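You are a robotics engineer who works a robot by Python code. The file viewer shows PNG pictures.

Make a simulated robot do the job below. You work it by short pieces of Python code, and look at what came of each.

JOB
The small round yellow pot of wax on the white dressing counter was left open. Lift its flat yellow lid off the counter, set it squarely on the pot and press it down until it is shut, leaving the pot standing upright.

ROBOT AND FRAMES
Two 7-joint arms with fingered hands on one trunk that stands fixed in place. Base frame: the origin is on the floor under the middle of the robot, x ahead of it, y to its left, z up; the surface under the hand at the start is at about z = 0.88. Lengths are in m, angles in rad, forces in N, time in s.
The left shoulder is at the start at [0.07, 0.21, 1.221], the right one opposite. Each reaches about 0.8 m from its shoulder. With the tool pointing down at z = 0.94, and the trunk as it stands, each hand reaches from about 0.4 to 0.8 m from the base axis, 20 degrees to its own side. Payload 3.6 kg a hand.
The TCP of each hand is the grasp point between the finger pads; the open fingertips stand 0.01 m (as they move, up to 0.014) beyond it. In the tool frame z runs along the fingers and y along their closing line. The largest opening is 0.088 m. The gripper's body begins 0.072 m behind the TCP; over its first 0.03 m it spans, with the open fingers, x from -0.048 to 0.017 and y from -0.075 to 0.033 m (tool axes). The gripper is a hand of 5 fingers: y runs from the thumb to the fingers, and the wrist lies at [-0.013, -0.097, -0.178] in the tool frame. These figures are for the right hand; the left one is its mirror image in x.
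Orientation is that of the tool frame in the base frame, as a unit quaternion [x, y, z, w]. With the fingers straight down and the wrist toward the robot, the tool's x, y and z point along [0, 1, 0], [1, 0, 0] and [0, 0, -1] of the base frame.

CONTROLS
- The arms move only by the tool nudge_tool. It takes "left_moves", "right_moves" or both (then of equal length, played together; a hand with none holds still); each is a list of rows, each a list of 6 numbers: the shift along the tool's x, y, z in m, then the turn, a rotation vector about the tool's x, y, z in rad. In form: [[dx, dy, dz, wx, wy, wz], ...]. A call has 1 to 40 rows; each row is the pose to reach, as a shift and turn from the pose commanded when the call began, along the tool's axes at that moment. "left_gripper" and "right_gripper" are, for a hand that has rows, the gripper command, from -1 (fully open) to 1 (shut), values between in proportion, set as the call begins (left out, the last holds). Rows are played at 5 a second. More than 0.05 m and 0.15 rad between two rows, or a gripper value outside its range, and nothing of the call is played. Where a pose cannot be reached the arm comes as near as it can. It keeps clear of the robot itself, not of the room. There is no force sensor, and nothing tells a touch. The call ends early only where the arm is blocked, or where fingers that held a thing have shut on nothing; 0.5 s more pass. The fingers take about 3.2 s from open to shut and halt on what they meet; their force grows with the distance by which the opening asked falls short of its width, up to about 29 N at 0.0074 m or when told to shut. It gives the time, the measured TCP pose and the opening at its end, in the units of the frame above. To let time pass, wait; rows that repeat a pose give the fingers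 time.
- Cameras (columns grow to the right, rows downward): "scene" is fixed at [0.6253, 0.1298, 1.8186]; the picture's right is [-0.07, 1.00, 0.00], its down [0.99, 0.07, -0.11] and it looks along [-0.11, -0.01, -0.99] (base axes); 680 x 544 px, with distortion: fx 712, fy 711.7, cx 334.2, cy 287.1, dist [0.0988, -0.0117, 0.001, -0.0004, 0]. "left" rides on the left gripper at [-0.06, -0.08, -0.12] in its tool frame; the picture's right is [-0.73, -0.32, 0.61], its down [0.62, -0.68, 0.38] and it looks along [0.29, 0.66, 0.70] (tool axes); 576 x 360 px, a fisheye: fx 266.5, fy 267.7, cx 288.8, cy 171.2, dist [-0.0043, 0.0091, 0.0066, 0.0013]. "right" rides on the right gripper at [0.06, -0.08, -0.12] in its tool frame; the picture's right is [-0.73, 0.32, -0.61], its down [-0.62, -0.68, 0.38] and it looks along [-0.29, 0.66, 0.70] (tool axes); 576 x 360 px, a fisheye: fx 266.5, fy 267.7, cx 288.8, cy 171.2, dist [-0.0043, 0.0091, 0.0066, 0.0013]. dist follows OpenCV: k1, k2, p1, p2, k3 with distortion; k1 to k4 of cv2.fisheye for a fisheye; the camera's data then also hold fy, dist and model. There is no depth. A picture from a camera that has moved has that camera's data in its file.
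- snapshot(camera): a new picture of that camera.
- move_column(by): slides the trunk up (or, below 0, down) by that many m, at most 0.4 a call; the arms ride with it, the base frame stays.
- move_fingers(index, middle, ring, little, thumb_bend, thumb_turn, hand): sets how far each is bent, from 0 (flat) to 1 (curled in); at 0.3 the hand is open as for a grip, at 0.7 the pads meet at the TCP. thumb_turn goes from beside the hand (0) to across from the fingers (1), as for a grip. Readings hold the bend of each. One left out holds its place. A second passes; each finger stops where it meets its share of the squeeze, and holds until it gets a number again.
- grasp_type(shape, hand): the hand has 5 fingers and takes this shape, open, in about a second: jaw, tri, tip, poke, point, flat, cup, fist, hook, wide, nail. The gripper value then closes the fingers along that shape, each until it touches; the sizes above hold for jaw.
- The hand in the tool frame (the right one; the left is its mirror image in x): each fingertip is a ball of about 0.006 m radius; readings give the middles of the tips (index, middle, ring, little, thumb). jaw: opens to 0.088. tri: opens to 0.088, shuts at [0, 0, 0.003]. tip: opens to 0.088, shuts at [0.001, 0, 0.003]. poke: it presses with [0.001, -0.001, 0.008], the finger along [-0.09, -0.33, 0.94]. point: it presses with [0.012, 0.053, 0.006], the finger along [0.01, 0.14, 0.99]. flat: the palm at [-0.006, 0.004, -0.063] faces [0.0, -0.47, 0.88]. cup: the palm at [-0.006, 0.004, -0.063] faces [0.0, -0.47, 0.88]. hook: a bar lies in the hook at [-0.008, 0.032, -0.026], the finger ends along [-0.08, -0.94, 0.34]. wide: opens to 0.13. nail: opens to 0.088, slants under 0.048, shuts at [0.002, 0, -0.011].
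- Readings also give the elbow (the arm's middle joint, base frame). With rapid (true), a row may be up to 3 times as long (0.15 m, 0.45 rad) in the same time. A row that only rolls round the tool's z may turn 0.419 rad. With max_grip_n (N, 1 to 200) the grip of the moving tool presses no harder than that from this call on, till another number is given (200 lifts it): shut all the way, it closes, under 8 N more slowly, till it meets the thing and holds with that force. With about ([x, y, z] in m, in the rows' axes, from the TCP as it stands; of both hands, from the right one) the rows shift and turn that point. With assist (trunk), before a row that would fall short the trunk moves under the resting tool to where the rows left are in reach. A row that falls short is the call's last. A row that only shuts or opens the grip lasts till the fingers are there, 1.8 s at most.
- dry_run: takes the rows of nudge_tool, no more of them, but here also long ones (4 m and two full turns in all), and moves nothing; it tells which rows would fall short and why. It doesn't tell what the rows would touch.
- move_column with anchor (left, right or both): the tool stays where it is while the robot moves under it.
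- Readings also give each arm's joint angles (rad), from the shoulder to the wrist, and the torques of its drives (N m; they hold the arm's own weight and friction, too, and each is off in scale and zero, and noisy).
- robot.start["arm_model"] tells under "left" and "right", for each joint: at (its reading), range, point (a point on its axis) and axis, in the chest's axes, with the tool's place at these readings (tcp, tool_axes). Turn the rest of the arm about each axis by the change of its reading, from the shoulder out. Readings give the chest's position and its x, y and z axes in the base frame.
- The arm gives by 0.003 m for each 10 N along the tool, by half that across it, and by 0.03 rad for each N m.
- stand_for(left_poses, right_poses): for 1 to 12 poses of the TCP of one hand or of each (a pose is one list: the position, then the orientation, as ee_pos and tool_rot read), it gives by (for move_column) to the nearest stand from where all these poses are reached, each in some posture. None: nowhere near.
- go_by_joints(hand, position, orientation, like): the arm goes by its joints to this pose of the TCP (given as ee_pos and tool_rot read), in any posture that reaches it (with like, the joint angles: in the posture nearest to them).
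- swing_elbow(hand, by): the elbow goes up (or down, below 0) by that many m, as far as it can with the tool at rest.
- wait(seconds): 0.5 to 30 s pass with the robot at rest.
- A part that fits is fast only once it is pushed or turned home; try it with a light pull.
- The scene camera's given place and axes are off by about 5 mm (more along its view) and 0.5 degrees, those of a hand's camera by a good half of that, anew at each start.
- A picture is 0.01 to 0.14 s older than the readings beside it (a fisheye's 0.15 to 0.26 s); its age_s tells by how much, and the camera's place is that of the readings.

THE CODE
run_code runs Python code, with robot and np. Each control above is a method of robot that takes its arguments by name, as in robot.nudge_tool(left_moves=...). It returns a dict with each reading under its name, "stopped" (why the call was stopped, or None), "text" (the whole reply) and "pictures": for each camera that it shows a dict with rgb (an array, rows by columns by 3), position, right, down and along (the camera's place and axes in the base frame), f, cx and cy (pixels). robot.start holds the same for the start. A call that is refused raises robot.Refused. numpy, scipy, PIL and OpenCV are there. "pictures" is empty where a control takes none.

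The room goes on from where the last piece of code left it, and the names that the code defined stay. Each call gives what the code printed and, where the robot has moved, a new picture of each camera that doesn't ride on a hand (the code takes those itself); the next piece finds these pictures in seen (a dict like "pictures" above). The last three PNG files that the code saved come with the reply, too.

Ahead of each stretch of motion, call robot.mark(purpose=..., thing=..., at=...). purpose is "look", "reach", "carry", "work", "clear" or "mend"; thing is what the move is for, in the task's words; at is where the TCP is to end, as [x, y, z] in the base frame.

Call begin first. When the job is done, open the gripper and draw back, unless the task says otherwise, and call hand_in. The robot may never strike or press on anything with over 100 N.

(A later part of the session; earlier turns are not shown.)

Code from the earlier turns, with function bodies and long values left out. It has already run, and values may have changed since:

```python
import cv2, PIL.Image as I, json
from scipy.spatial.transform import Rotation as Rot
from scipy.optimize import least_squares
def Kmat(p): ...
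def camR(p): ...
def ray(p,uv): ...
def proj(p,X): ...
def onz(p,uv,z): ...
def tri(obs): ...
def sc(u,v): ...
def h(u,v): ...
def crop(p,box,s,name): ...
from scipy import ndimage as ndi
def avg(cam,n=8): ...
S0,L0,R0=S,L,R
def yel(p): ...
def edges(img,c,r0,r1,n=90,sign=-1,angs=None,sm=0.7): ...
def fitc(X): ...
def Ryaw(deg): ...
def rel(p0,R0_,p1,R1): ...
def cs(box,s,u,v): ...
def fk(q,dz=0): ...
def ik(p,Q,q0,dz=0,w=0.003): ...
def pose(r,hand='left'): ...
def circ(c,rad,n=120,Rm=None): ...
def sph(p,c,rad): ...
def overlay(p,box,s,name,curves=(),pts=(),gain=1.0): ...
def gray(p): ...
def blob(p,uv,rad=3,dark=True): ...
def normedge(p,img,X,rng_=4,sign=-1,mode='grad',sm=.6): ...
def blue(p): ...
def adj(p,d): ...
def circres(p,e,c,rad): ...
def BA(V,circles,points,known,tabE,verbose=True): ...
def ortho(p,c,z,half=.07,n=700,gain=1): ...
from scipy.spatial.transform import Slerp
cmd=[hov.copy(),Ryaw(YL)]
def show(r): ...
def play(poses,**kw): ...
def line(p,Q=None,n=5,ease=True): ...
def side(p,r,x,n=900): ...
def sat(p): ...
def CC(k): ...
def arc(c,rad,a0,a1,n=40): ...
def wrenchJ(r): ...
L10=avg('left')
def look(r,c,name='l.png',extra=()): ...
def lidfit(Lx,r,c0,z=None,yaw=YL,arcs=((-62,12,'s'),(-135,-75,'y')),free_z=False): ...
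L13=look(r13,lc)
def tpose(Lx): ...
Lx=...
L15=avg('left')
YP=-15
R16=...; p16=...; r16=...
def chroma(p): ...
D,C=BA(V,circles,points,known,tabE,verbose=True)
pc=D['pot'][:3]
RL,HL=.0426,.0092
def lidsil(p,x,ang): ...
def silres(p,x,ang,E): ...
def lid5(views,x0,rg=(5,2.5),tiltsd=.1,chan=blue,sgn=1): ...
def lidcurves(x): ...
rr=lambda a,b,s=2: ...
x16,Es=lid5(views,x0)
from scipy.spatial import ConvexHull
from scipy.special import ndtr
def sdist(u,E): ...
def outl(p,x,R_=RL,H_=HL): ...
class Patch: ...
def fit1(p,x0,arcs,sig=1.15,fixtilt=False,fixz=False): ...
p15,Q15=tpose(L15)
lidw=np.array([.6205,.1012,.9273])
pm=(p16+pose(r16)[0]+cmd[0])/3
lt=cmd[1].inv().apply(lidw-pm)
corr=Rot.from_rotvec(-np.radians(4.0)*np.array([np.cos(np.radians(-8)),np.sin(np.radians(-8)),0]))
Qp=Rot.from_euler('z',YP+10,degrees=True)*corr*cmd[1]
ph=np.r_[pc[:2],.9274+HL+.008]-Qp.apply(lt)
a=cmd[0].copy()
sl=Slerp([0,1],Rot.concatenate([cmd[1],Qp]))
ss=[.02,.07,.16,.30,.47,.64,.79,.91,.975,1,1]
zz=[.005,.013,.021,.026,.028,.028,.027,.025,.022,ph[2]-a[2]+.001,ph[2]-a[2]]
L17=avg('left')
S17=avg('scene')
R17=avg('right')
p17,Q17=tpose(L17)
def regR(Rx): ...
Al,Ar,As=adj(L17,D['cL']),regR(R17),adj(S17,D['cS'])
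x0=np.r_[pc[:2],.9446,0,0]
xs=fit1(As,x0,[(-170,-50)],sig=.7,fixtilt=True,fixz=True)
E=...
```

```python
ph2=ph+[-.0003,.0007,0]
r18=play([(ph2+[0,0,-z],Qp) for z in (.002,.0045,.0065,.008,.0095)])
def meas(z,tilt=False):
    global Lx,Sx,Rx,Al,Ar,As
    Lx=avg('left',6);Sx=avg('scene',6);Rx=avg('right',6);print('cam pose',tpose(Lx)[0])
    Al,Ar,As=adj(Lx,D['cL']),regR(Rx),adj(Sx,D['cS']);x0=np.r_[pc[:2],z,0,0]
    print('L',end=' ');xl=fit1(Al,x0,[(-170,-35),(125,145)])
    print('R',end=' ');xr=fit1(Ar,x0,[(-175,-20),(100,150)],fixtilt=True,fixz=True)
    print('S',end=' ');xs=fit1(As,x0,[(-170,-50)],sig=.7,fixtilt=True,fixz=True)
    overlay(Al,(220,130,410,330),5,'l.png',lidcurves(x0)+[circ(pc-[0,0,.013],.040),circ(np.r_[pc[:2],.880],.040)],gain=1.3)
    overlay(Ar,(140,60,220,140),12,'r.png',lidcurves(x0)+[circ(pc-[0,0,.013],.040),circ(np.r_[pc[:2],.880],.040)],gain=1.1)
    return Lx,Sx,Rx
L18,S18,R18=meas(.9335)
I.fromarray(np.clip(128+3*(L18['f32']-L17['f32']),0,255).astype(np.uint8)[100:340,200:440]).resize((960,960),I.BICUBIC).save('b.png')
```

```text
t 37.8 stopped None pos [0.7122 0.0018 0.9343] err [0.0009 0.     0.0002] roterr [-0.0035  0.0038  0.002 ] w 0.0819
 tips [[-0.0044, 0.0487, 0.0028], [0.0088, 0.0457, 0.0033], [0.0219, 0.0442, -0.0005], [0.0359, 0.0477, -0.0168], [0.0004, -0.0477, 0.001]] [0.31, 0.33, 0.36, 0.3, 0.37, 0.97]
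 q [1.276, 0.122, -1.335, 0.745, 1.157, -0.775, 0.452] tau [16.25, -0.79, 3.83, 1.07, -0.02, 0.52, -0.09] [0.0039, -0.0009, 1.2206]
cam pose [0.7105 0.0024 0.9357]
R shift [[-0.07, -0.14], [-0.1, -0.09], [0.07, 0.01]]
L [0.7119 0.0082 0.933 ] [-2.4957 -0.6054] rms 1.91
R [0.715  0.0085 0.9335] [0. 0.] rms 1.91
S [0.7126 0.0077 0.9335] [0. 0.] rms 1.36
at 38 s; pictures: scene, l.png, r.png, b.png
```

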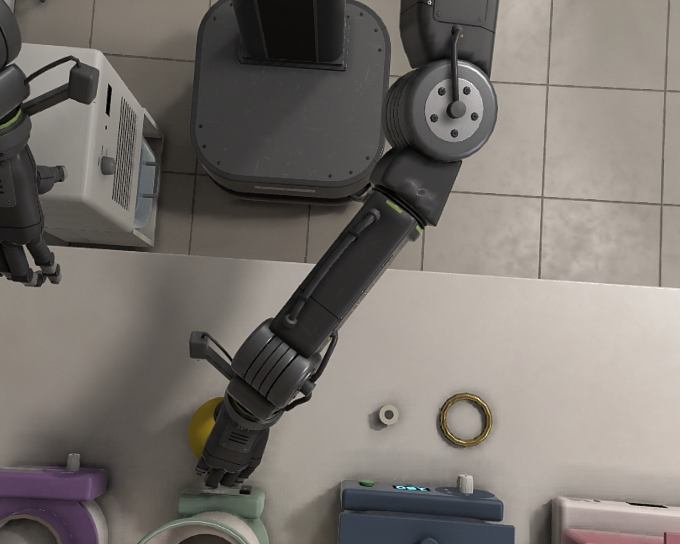

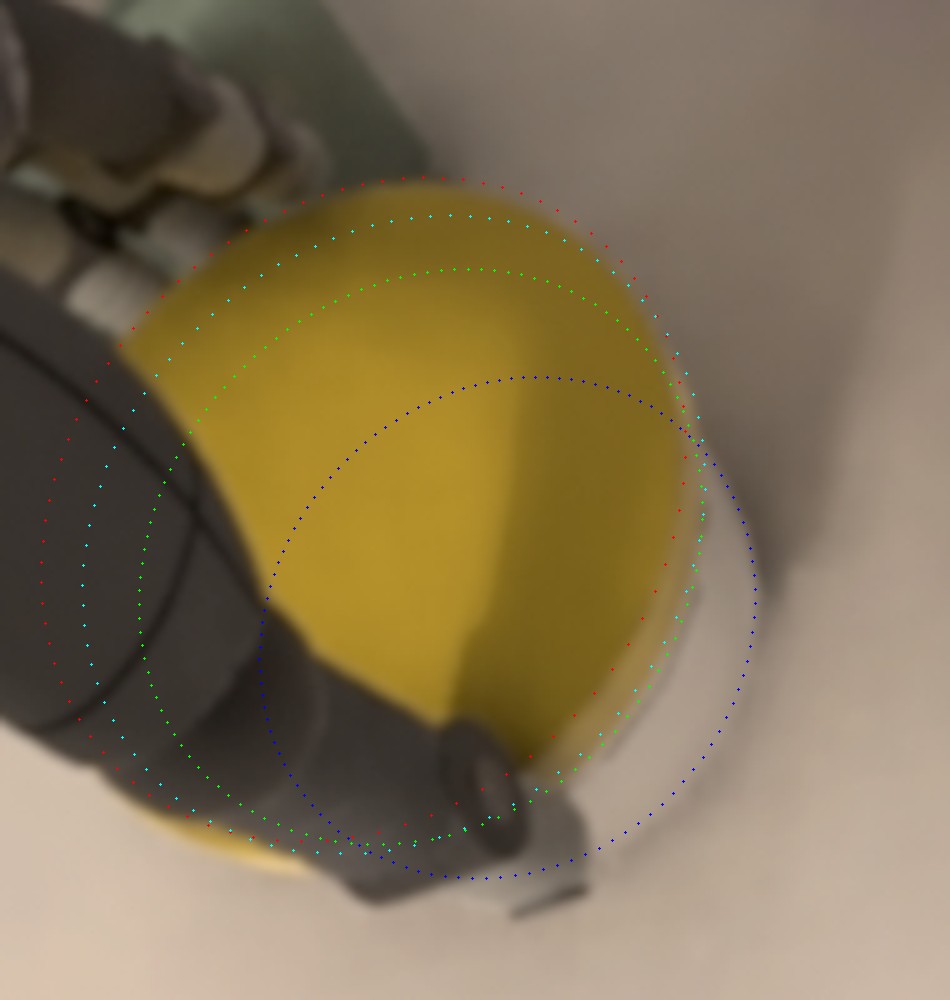

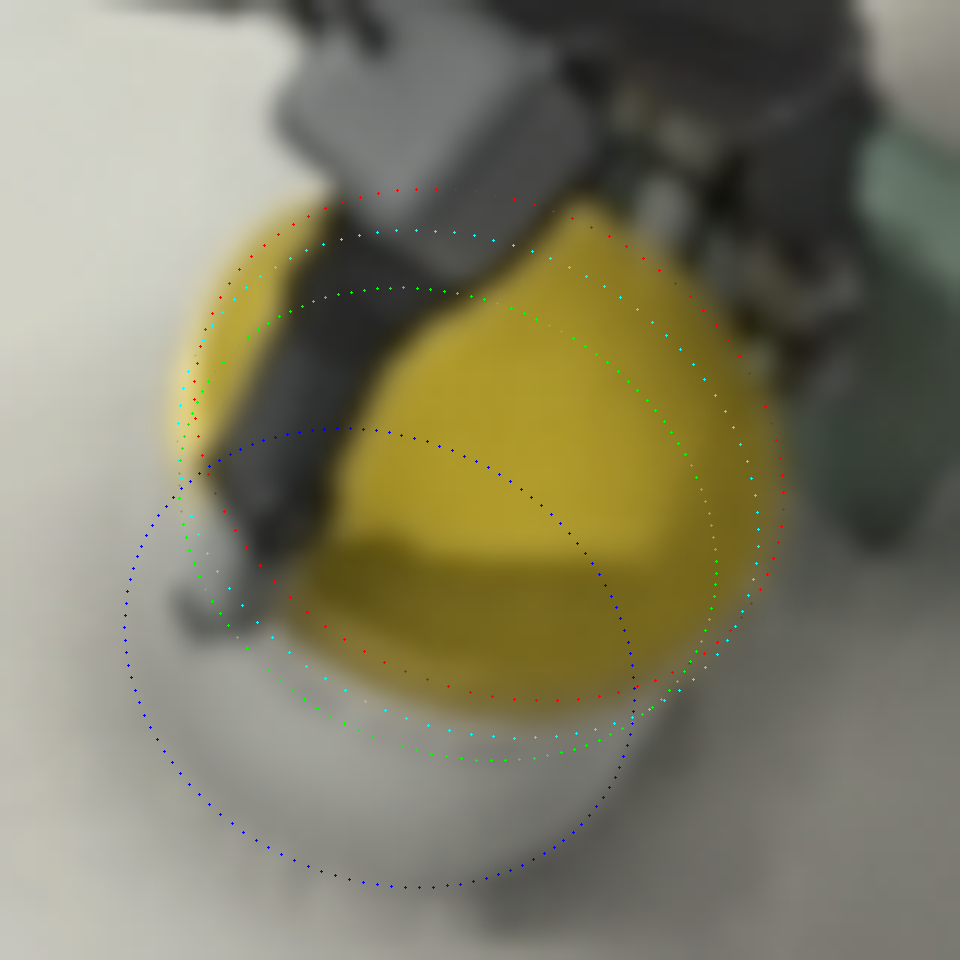

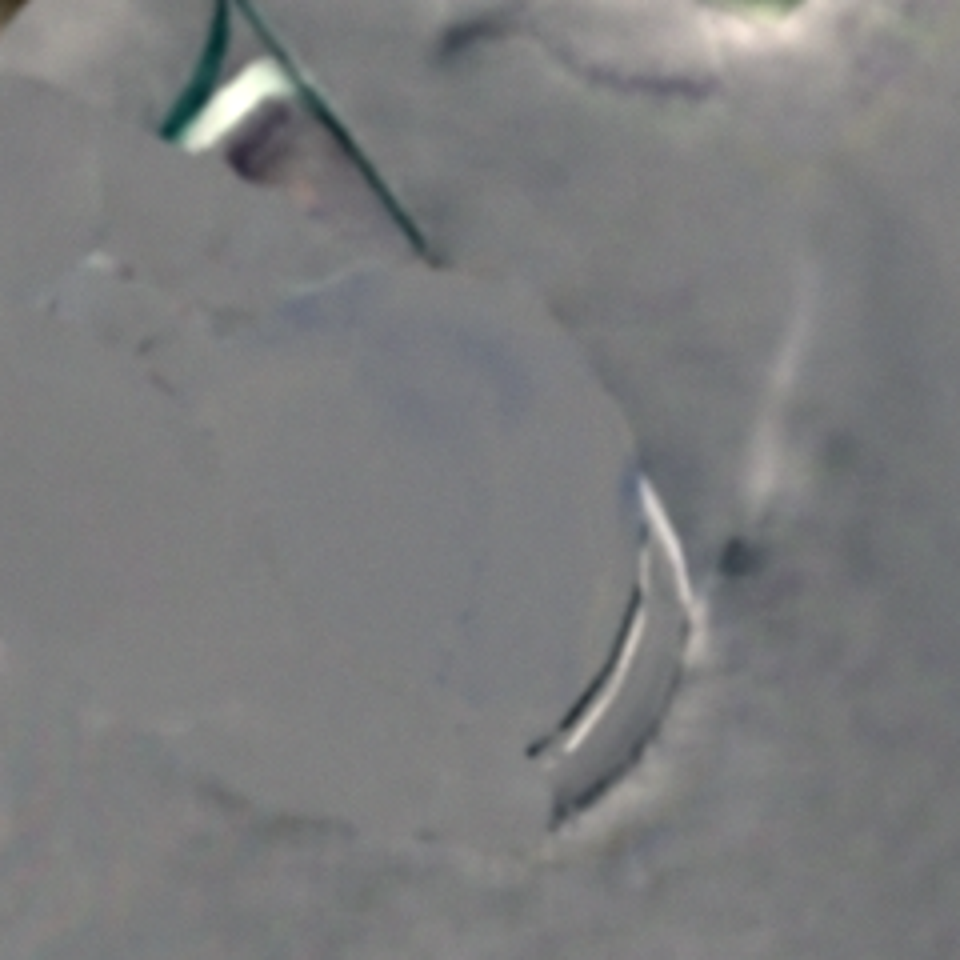

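```python
print(Lx['age_s'],Rx['age_s'],Sx['age_s'])
r19=play([(ph2+[0,0,-z],Qp) for z in (.011,.0122,.0125)])
L19,S19,R19=meas(.932)
I.fromarray(np.clip(128+3*(L19['f32']-L18['f32']),0,255).astype(np.uint8)[100:340,200:440]).resize((960,960),I.BICUBIC).save('b.png')
```

```text
0.2 0.221 0.038
t 38.4 stopped None pos [0.7115 0.0021 0.9319] err [0.0002 0.0003 0.0008] roterr [-0.0037  0.0009  0.0011] w 0.0819
 tips [[-0.0044, 0.0487, 0.0028], [0.0088, 0.0457, 0.0033], [0.0219, 0.0442, -0.0005], [0.0359, 0.0477, -0.0168], [0.0004, -0.0477, 0.001]] [0.31, 0.33, 0.36, 0.3, 0.37, 0.97]
 q [1.272, 0.117, -1.335, 0.735, 1.157, -0.768, 0.447] tau [15.81, -0.32, 3.88, 1.44, -0.15, 0.39, -0.01] [0.0038, -0.001, 1.2206]
cam pose [0.7116 0.0027 0.9318]
R shift [[-0.08, -0.13], [-0.12, -0.08], [0.06, -0.0]]
L [0.713  0.0085 0.9291] [-2.0719 -1.1549] rms 1.5
R [0.7131 0.007  0.932 ] [0. 0.] rms 1.89
S [0.7126 0.0068 0.932 ] [0. 0.] rms 1.36
at 38 s; pictures: scene, l.png, r.png, b.png
```

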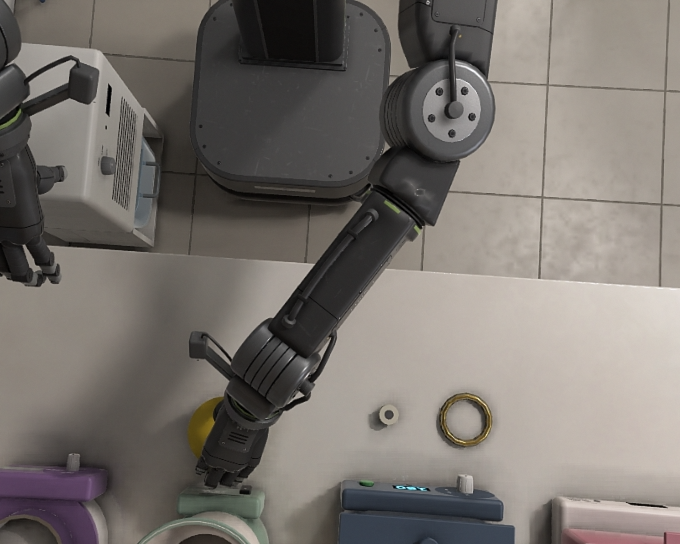

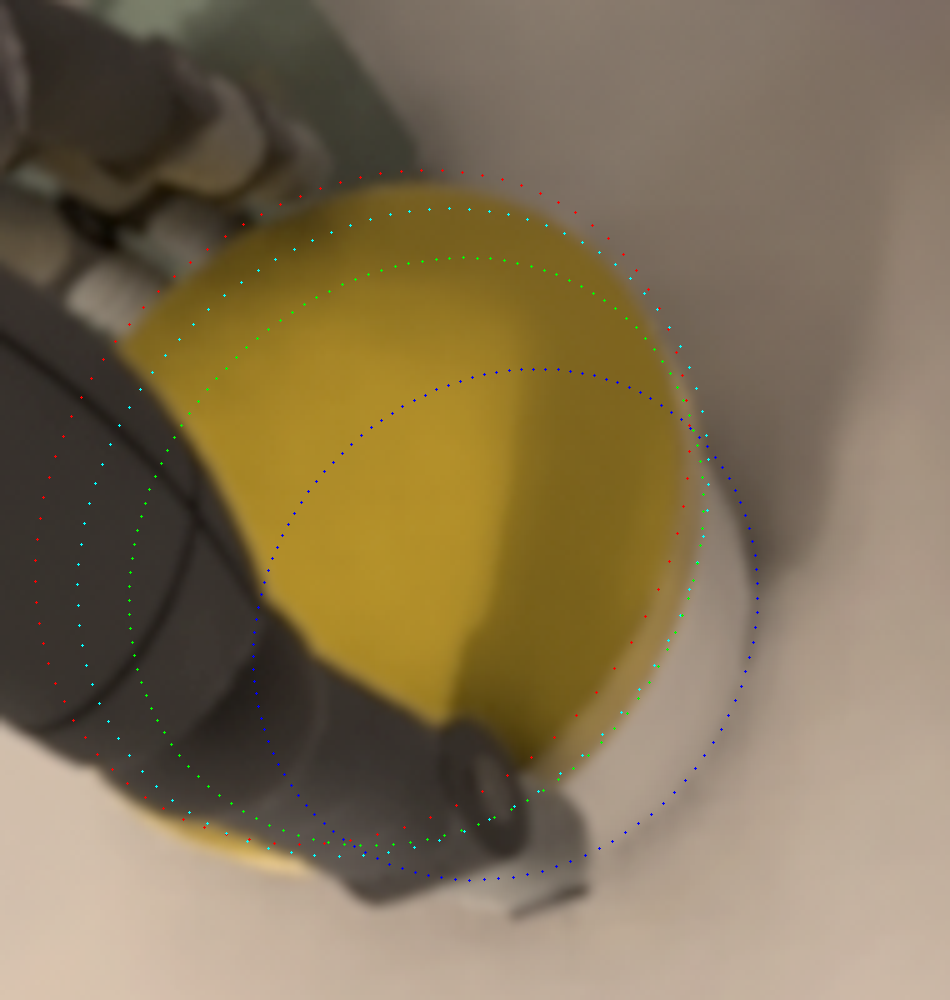

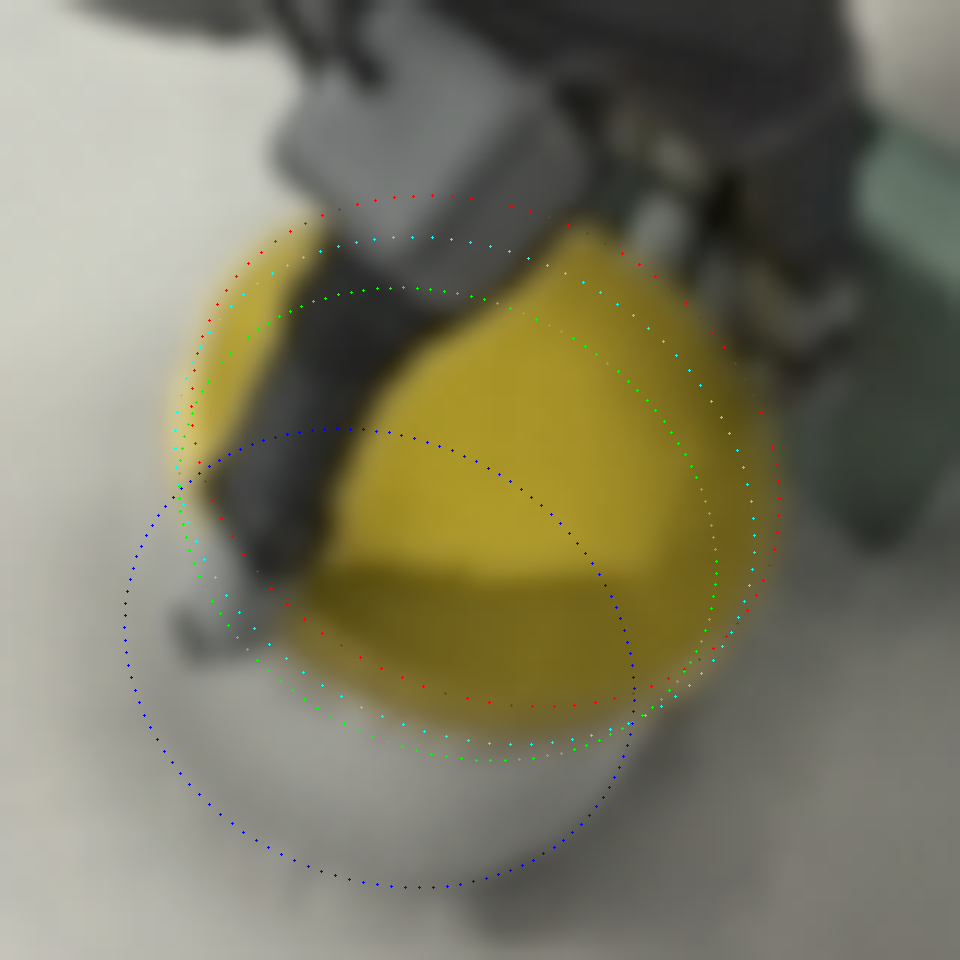

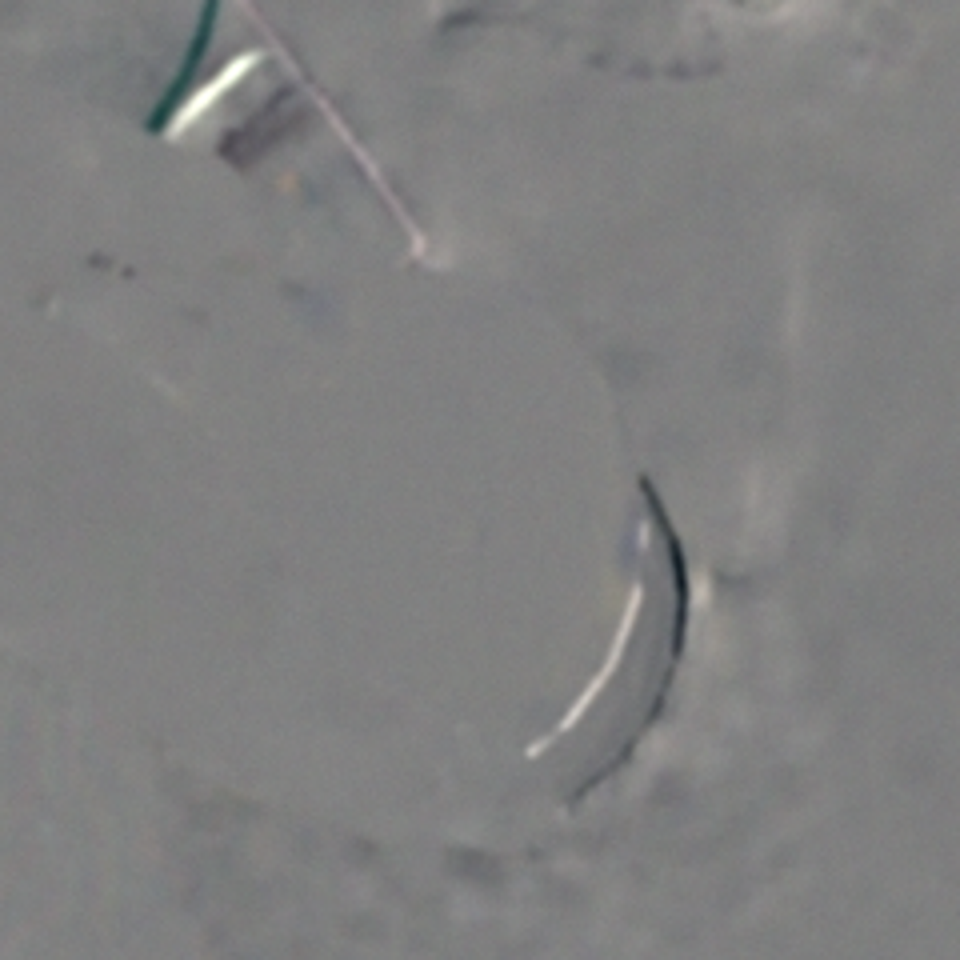

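```python
r20=play([(ph2+[0,0,-z],Qp) for z in (.014,.0155,.0165)])
L20,S20,R20=meas(.930)
I.fromarray(np.clip(128+3*(L20['f32']-L19['f32']),0,255).astype(np.uint8)[100:340,200:440]).resize((960,960),I.BICUBIC).save('b.png')
```

```text
t 39.3 stopped None pos [0.7112 0.0017 0.9291] err [-0.0001 -0.0001  0.002 ] roterr [-0.0027 -0.0006  0.0025] w 0.0819
 tips [[-0.0044, 0.0487, 0.0028], [0.0088, 0.0457, 0.0033], [0.0219, 0.0442, -0.0005], [0.0359, 0.0477, -0.0168], [0.0004, -0.0477, 0.001]] [0.31, 0.33, 0.36, 0.3, 0.37, 0.97]
 q [1.269, 0.113, -1.333, 0.724, 1.157, -0.763, 0.436] tau [13.27, 0.46, 2.44, 0.75, -0.12, -0.08, -0.04] [0.0042, -0.0011, 1.2207]
cam pose [0.7107 0.003  0.9302]
R shift [[-0.12, -0.14], [-0.13, -0.01], [0.14, -0.02]]
L [0.712  0.0087 0.9295] [-1.9135 -2.2377] rms 1.53
R [0.714 0.007 0.93 ] [0. 0.] rms 2.04
S [0.7129 0.0066 0.93  ] [0. 0.] rms 1.36
at 39 s; pictures: scene, l.png, r.png, b.png
```

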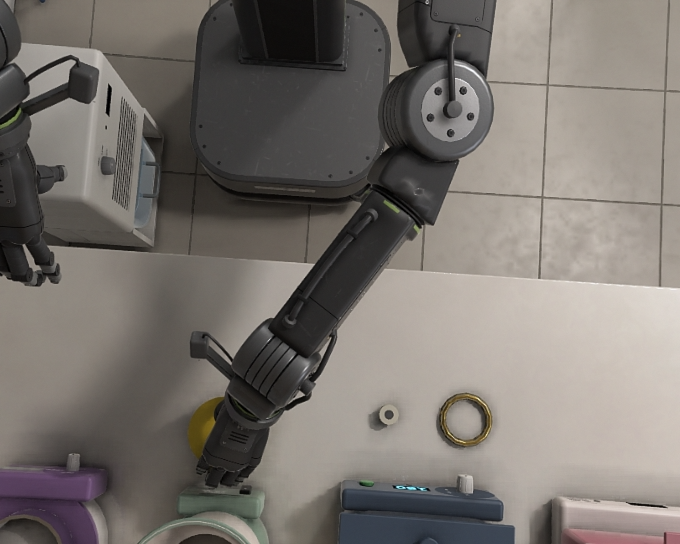

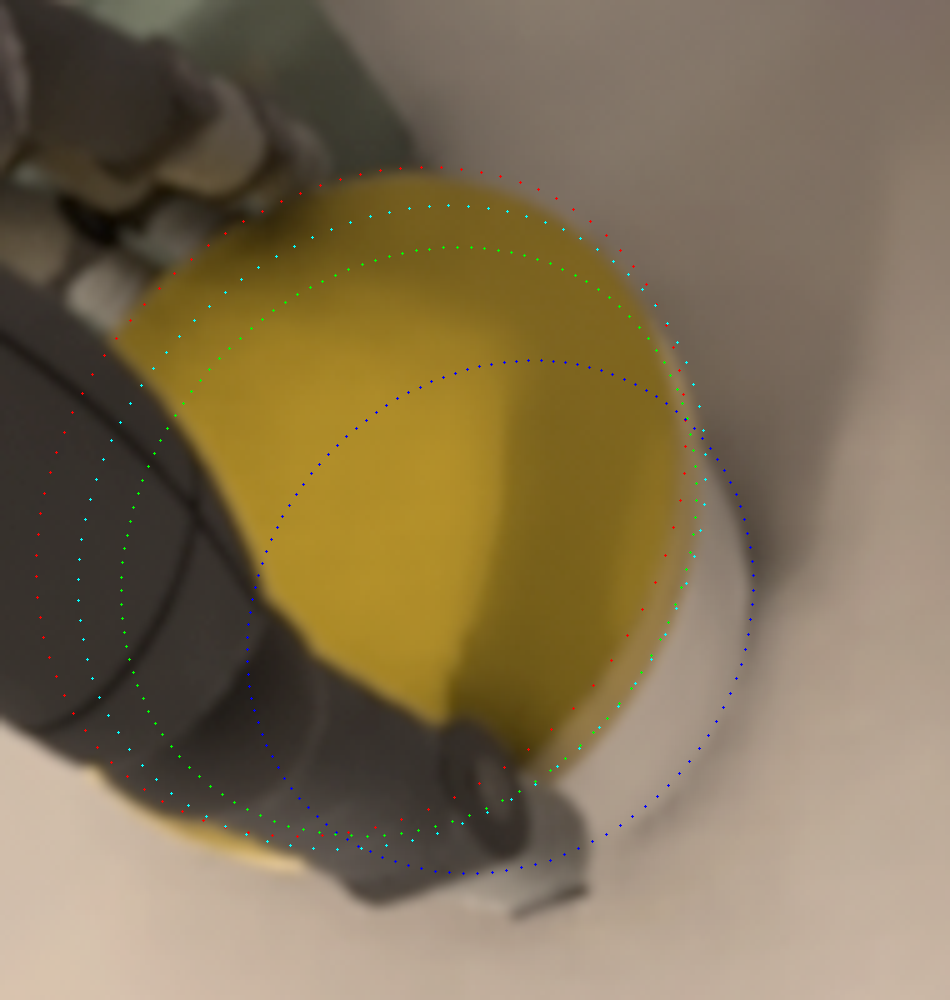

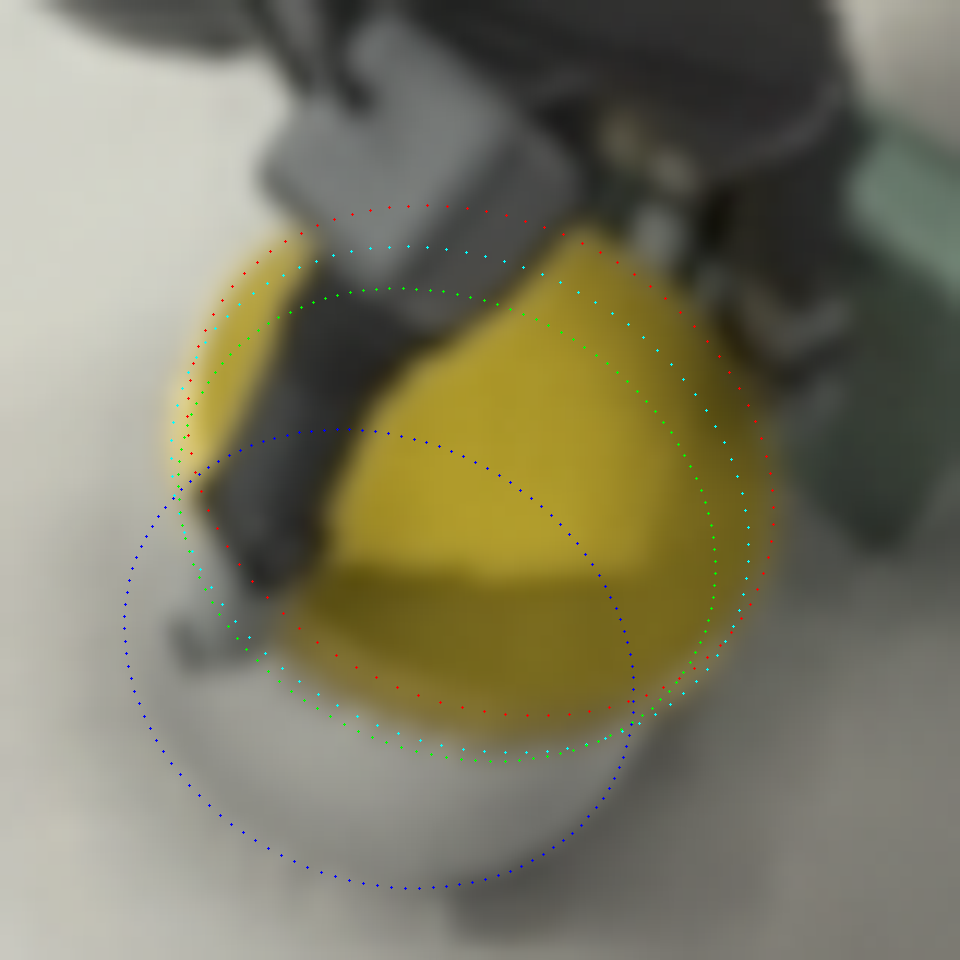

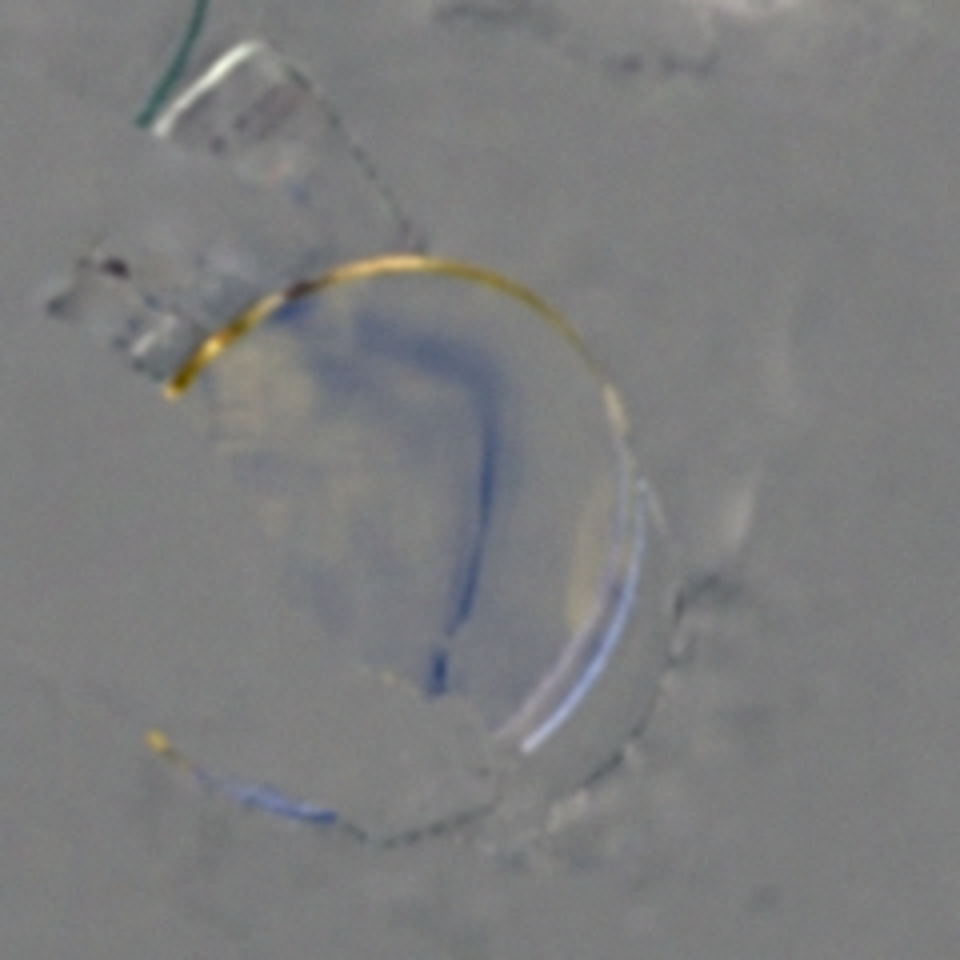

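```python
robot.mark(purpose='work',thing='flat yellow lid on the pot of wax',at=[float(ph2[0]),float(ph2[1]),0.925])
def force(r,ref=r18):
    J=wrenchJ(r);dt=np.array(r['left_joint torques'])-ref['left_joint torques'];w=1/np.array([.5,.5,.4,.4,.12,.12,.1])
    F=np.linalg.lstsq(np.r_[J[:,:3]*w[:,None],np.diag([.25,.25,0])],np.r_[-dt*w,0,0,0],rcond=None)[0];print('force on hand',F.round(1),'Fz from j1',round(-dt[0]/J[0,2],1));return F
force(r20)
r21=play([(ph2+[0,0,-z],Qp) for z in (.017,.0175,.0185,.0205,.023,.025)],left_gripper=-0.65,max_grip_n=200);force(r21)
L21,S21,R21=meas(.930)
I.fromarray(np.clip(128+3*(L21['f32']-L20['f32']),0,255).astype(np.uint8)[100:340,200:440]).resize((960,960),I.BICUBIC).save('b.png')
```

```text
force on hand [ 0.5 -0.7  4.2] Fz from j1 4.7
t 41.5 stopped None pos [0.7097 0.0019 0.9261] err [-0.0016  0.0001  0.0075] roterr [-0.0036 -0.0088  0.005 ] w 0.0781
 tips [[-0.0058, 0.0459, 0.0024], [0.0088, 0.0472, 0.0027], [0.0213, 0.0449, -0.0005], [0.0358, 0.0422, -0.0132], [0.0, -0.0451, 0.0016]] [0.33, 0.33, 0.35, 0.38, 0.39, 0.98]
 q [1.26, 0.098, -1.328, 0.693, 1.159, -0.745, 0.421] tau [7.87, 1.09, 0.03, -0.74, -0.53, -0.73, -0.2] [-0.0002, -0.0013, 1.2204]
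force on hand [-2.7 -0.  14.2] Fz from j1 13.1
cam pose [0.7106 0.0012 0.9275]
R shift [[-0.22, -0.21], [-0.14, 0.07], [0.34, -0.22]]
L [0.7141 0.0067 0.9279] [-2.0644 -2.3496] rms 1.51
R [0.714  0.0064 0.93  ] [0. 0.] rms 2.17
S [0.7136 0.0068 0.93  ] [0. 0.] rms 1.4
at 41 s; pictures: scene, l.png, r.png, b.png
```

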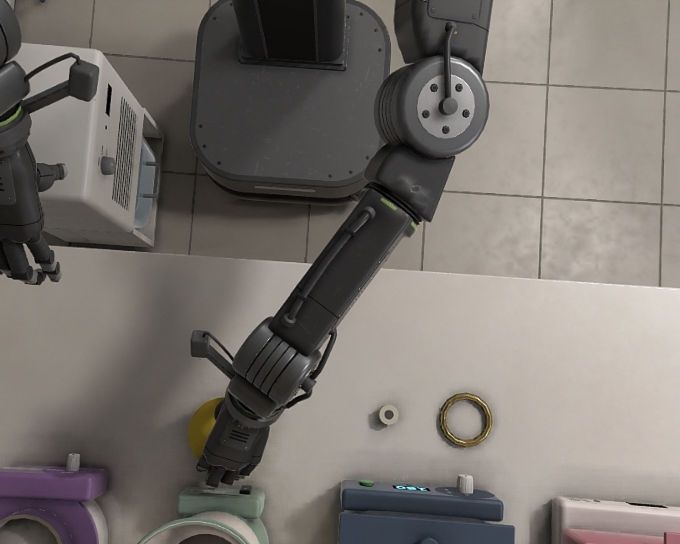

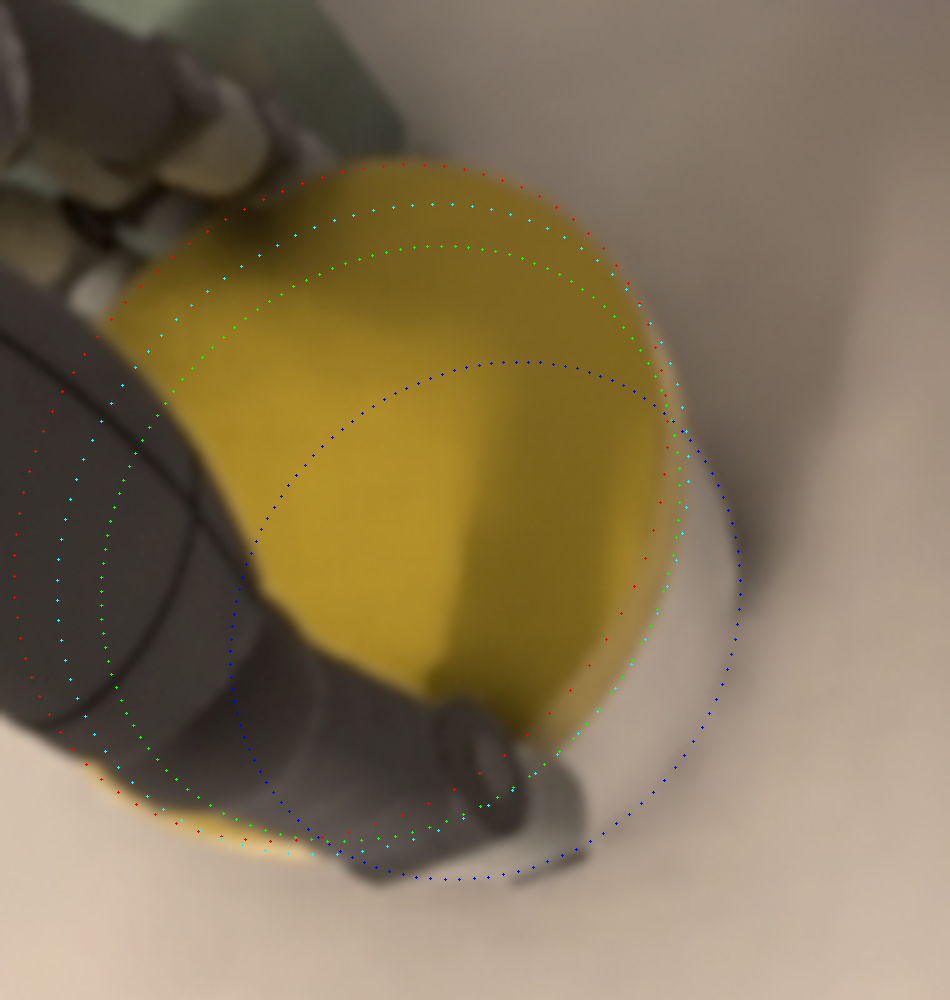

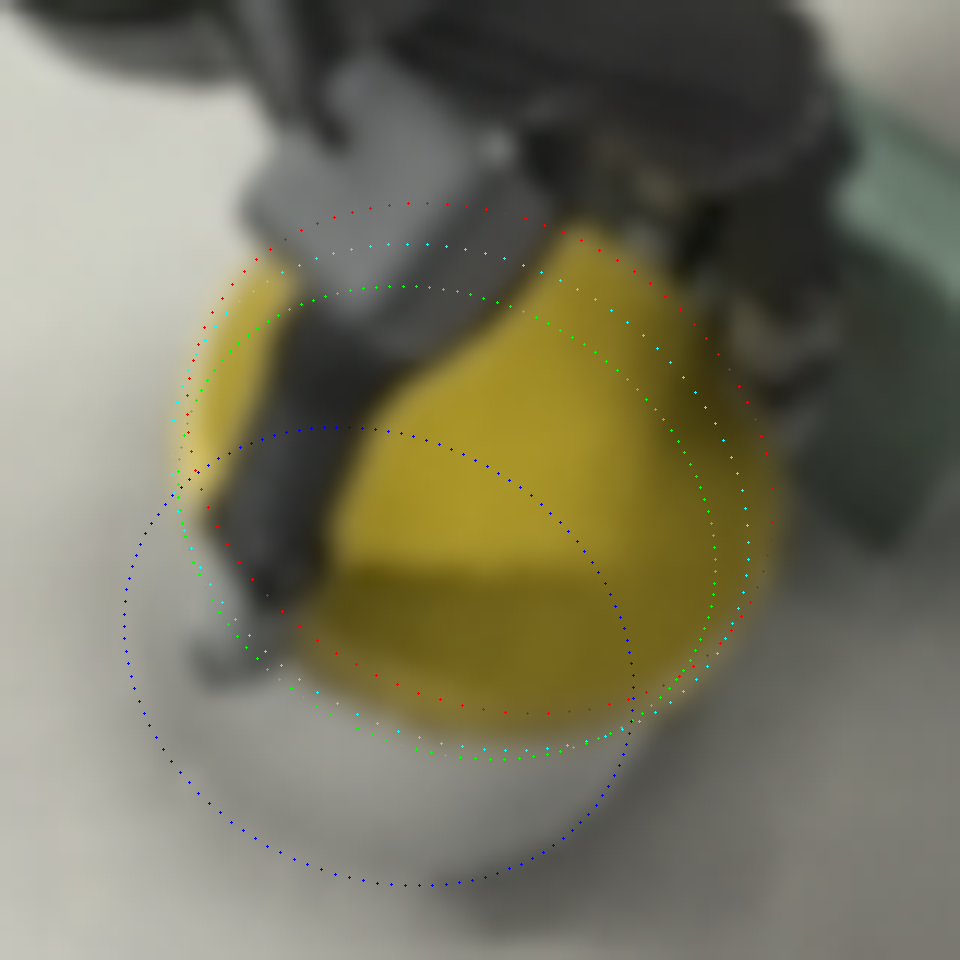

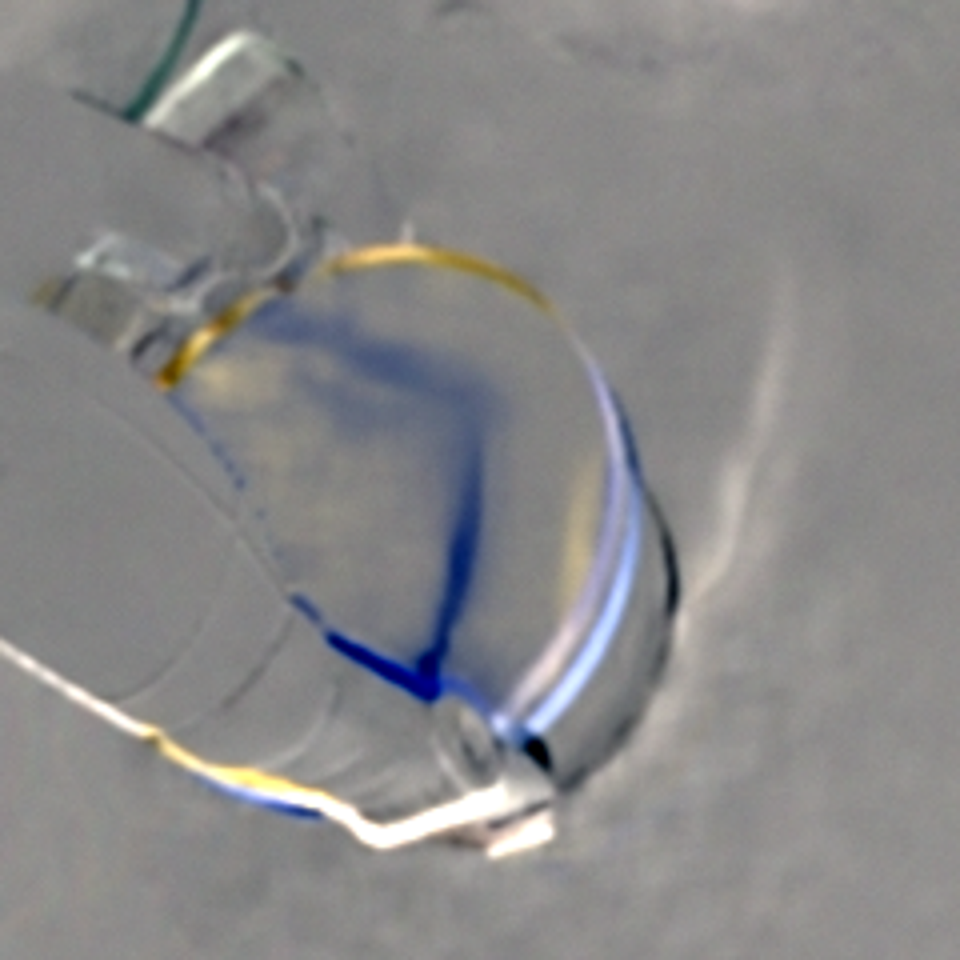

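```python
r22=play([(ph2+[.0003*(i+1),0,-z],Qp) for i,z in enumerate((.0272,.0294,.0315,.033))]);force(r22)
L22,S22,R22=meas(.930)
I.fromarray(np.clip(128+3*(L22['f32']-L21['f32']),0,255).astype(np.uint8)[100:340,200:440]).resize((960,960),I.BICUBIC).save('b.png')
```

```text
t 42.8 stopped None pos [0.7108 0.0023 0.9199] err [-0.0017  0.0005  0.0093] roterr [-0.005  -0.008  -0.0023] w 0.0769
 tips [[-0.007, 0.0478, 0.0028], [0.01, 0.047, 0.0036], [0.0235, 0.0445, 0.0002], [0.0358, 0.0422, -0.0132], [-0.003, -0.045, 0.0011]] [0.32, 0.33, 0.35, 0.38, 0.4, 0.97]
 q [1.253, 0.077, -1.318, 0.648, 1.175, -0.731, 0.377] tau [5.61, 1.29, -1.08, -1.68, -0.74, -0.91, -0.18] [-0.0022, -0.0009, 1.2199]
force on hand [-4.8  0.6 19. ] Fz from j1 16.6
cam pose [0.7107 0.001  0.9212]
R shift [[-0.16, -0.03], [-0.03, 0.26], [0.49, -0.33]]
L [0.7139 0.0067 0.9283] [-0.7379 -1.9047] rms 2.35
R [0.7145 0.0061 0.93  ] [0. 0.] rms 2.22
S [0.7139 0.0068 0.93  ] [0. 0.] rms 1.59
at 43 s; pictures: scene, l.png, r.png, b.png
```

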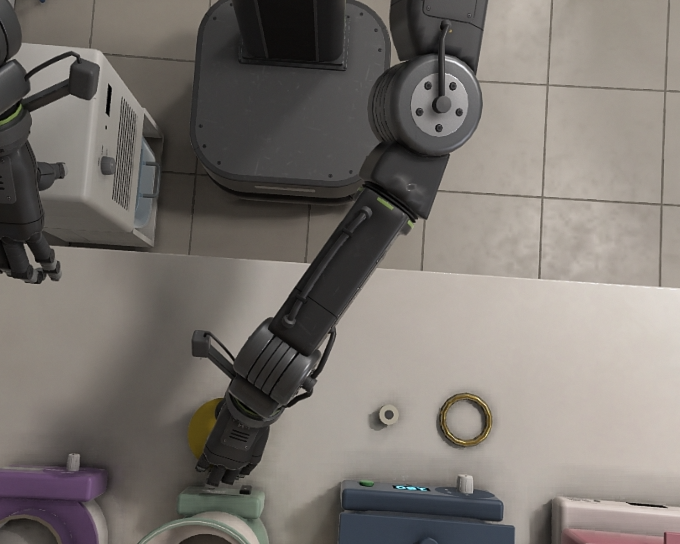

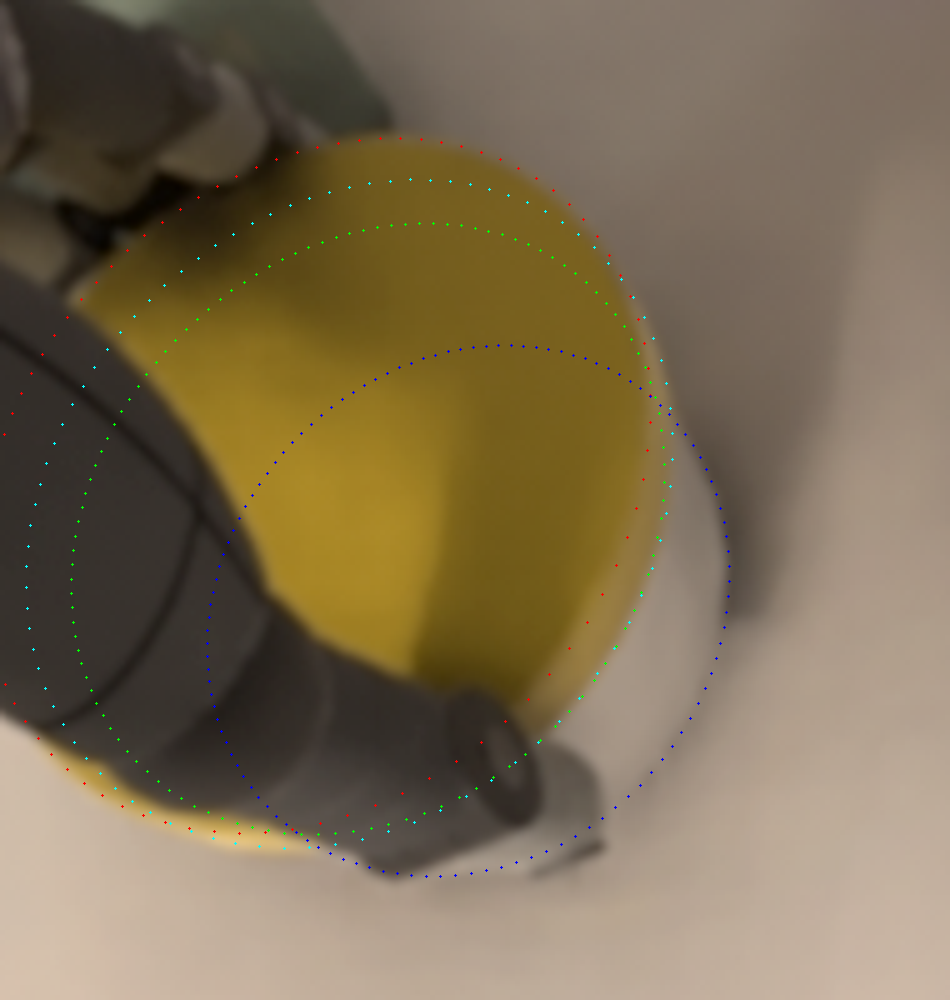

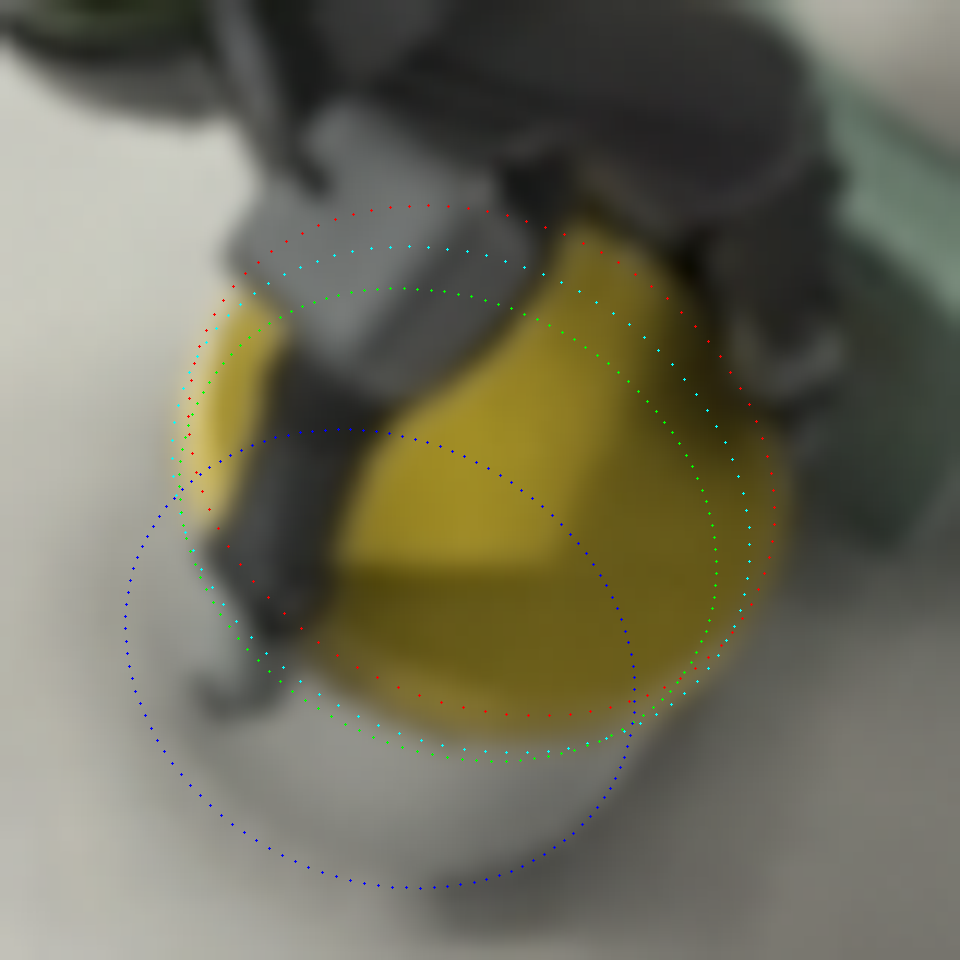

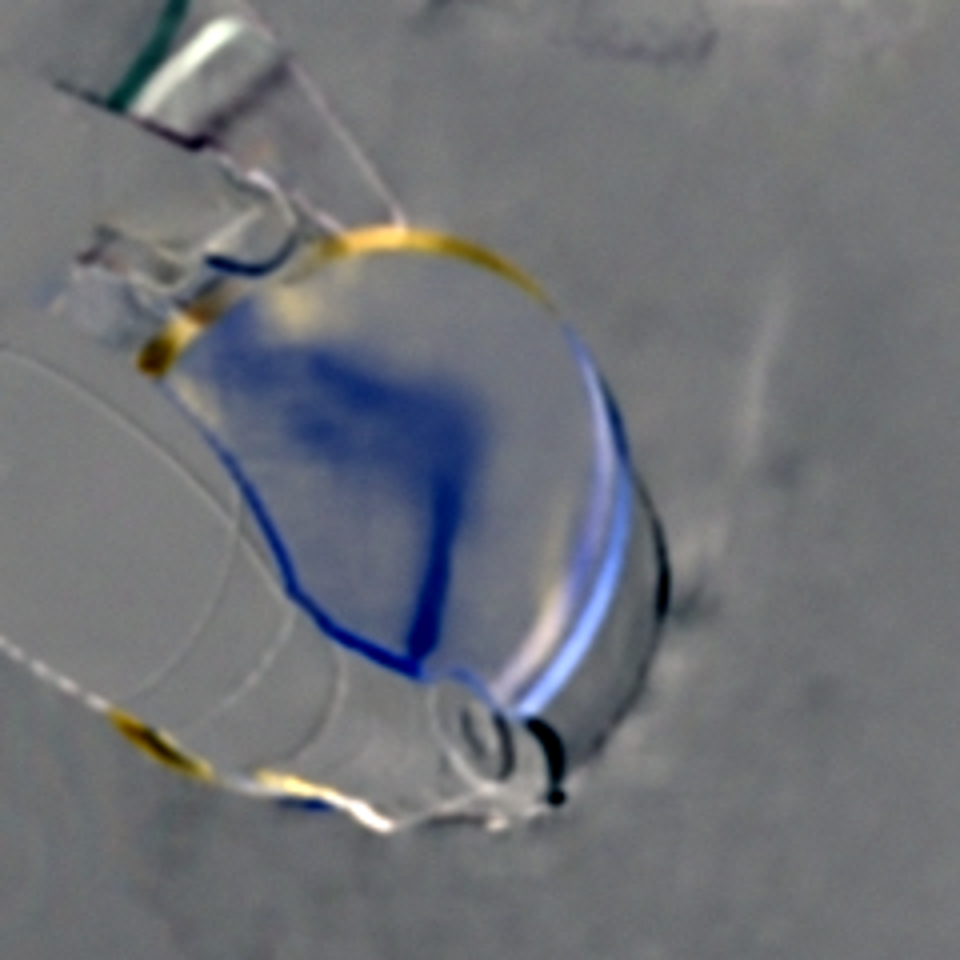

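```python
a=cmd[0].copy();b_=np.array([.7125,.0015,.9195])
r23=play([(a+(b_-a)*s,Qp) for s in (.35,.75,1)]);force(r23)
pg=np.array([.7130,.0005,.9278])
r24=play([(b_,Qp),(np.r_[pg[:2],.9205],Qp),(np.r_[pg[:2],.9235],Qp),(np.r_[pg[:2],.9265],Qp),(pg,Qp)],left_gripper=-1,max_grip_n=12);force(r24)
L24,S24,R24=meas(.930)
p,Q=pose(r24);print(p+Q.apply(r24['left_fingertips']))
```

```text
t 43.9 stopped None pos [0.7131 0.0004 0.9215] err [ 0.0006 -0.0011  0.002 ] roterr [-0.003  -0.0037 -0.    ] w 0.0774
 tips [[-0.0059, 0.048, 0.0028], [0.01, 0.047, 0.0036], [0.0242, 0.045, 0.0], [0.0358, 0.0422, -0.0132], [-0.003, -0.045, 0.0011]] [0.32, 0.33, 0.35, 0.38, 0.4, 0.96]
 q [1.257, 0.086, -1.319, 0.67, 1.164, -0.744, 0.396] tau [13.08, 0.39, 1.77, 0.12, -0.47, 0.04, -0.1] [0.0033, -0.0005, 1.2195]
force on hand [-2.1 -0.5  6.3] Fz from j1 4.9
t 46.3 stopped None pos [0.7134 0.0009 0.9277] err [ 0.0004  0.0004 -0.0001] roterr [0.0034 0.0014 0.001 ] w 0.0827
 tips [[-0.0067, 0.0499, 0.0017], [0.0097, 0.0498, 0.0037], [0.0242, 0.051, 0.0], [0.0361, 0.0436, -0.014], [-0.0031, -0.0464, 0.0015]] [0.29, 0.3, 0.3, 0.35, 0.35, 0.97]
 q [1.288, 0.103, -1.384, 0.7, 1.206, -0.745, 0.433] tau [16.67, -0.86, 4.14, 0.95, 0.06, 0.45, -0.03] [0.0036, 0.0001, 1.2197]
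force on hand [ 1.  -0.4 -1.1] Fz from j1 -0.7
cam pose [0.7135 0.0015 0.9296]
R shift [[-0.13, -0.09], [-0.21, -0.0], [0.08, 0.03]]
L [0.7223 0.0066 0.9152] [-15.5059 -14.1127] rms 2.1
R [0.7172 0.0062 0.93  ] [0. 0.] rms 2.18
S [0.7137 0.0068 0.93  ] [0. 0.] rms 6.18
[[ 0.7599 -0.0184  0.9292]
 [ 0.7639 -0.0034  0.9237]
 [ 0.7689  0.0108  0.9242]
 [ 0.7651  0.0269  0.9351]
 [ 0.6677  0.0094  0.9253]]
at 46 s; pictures: scene, l.png, r.png
```

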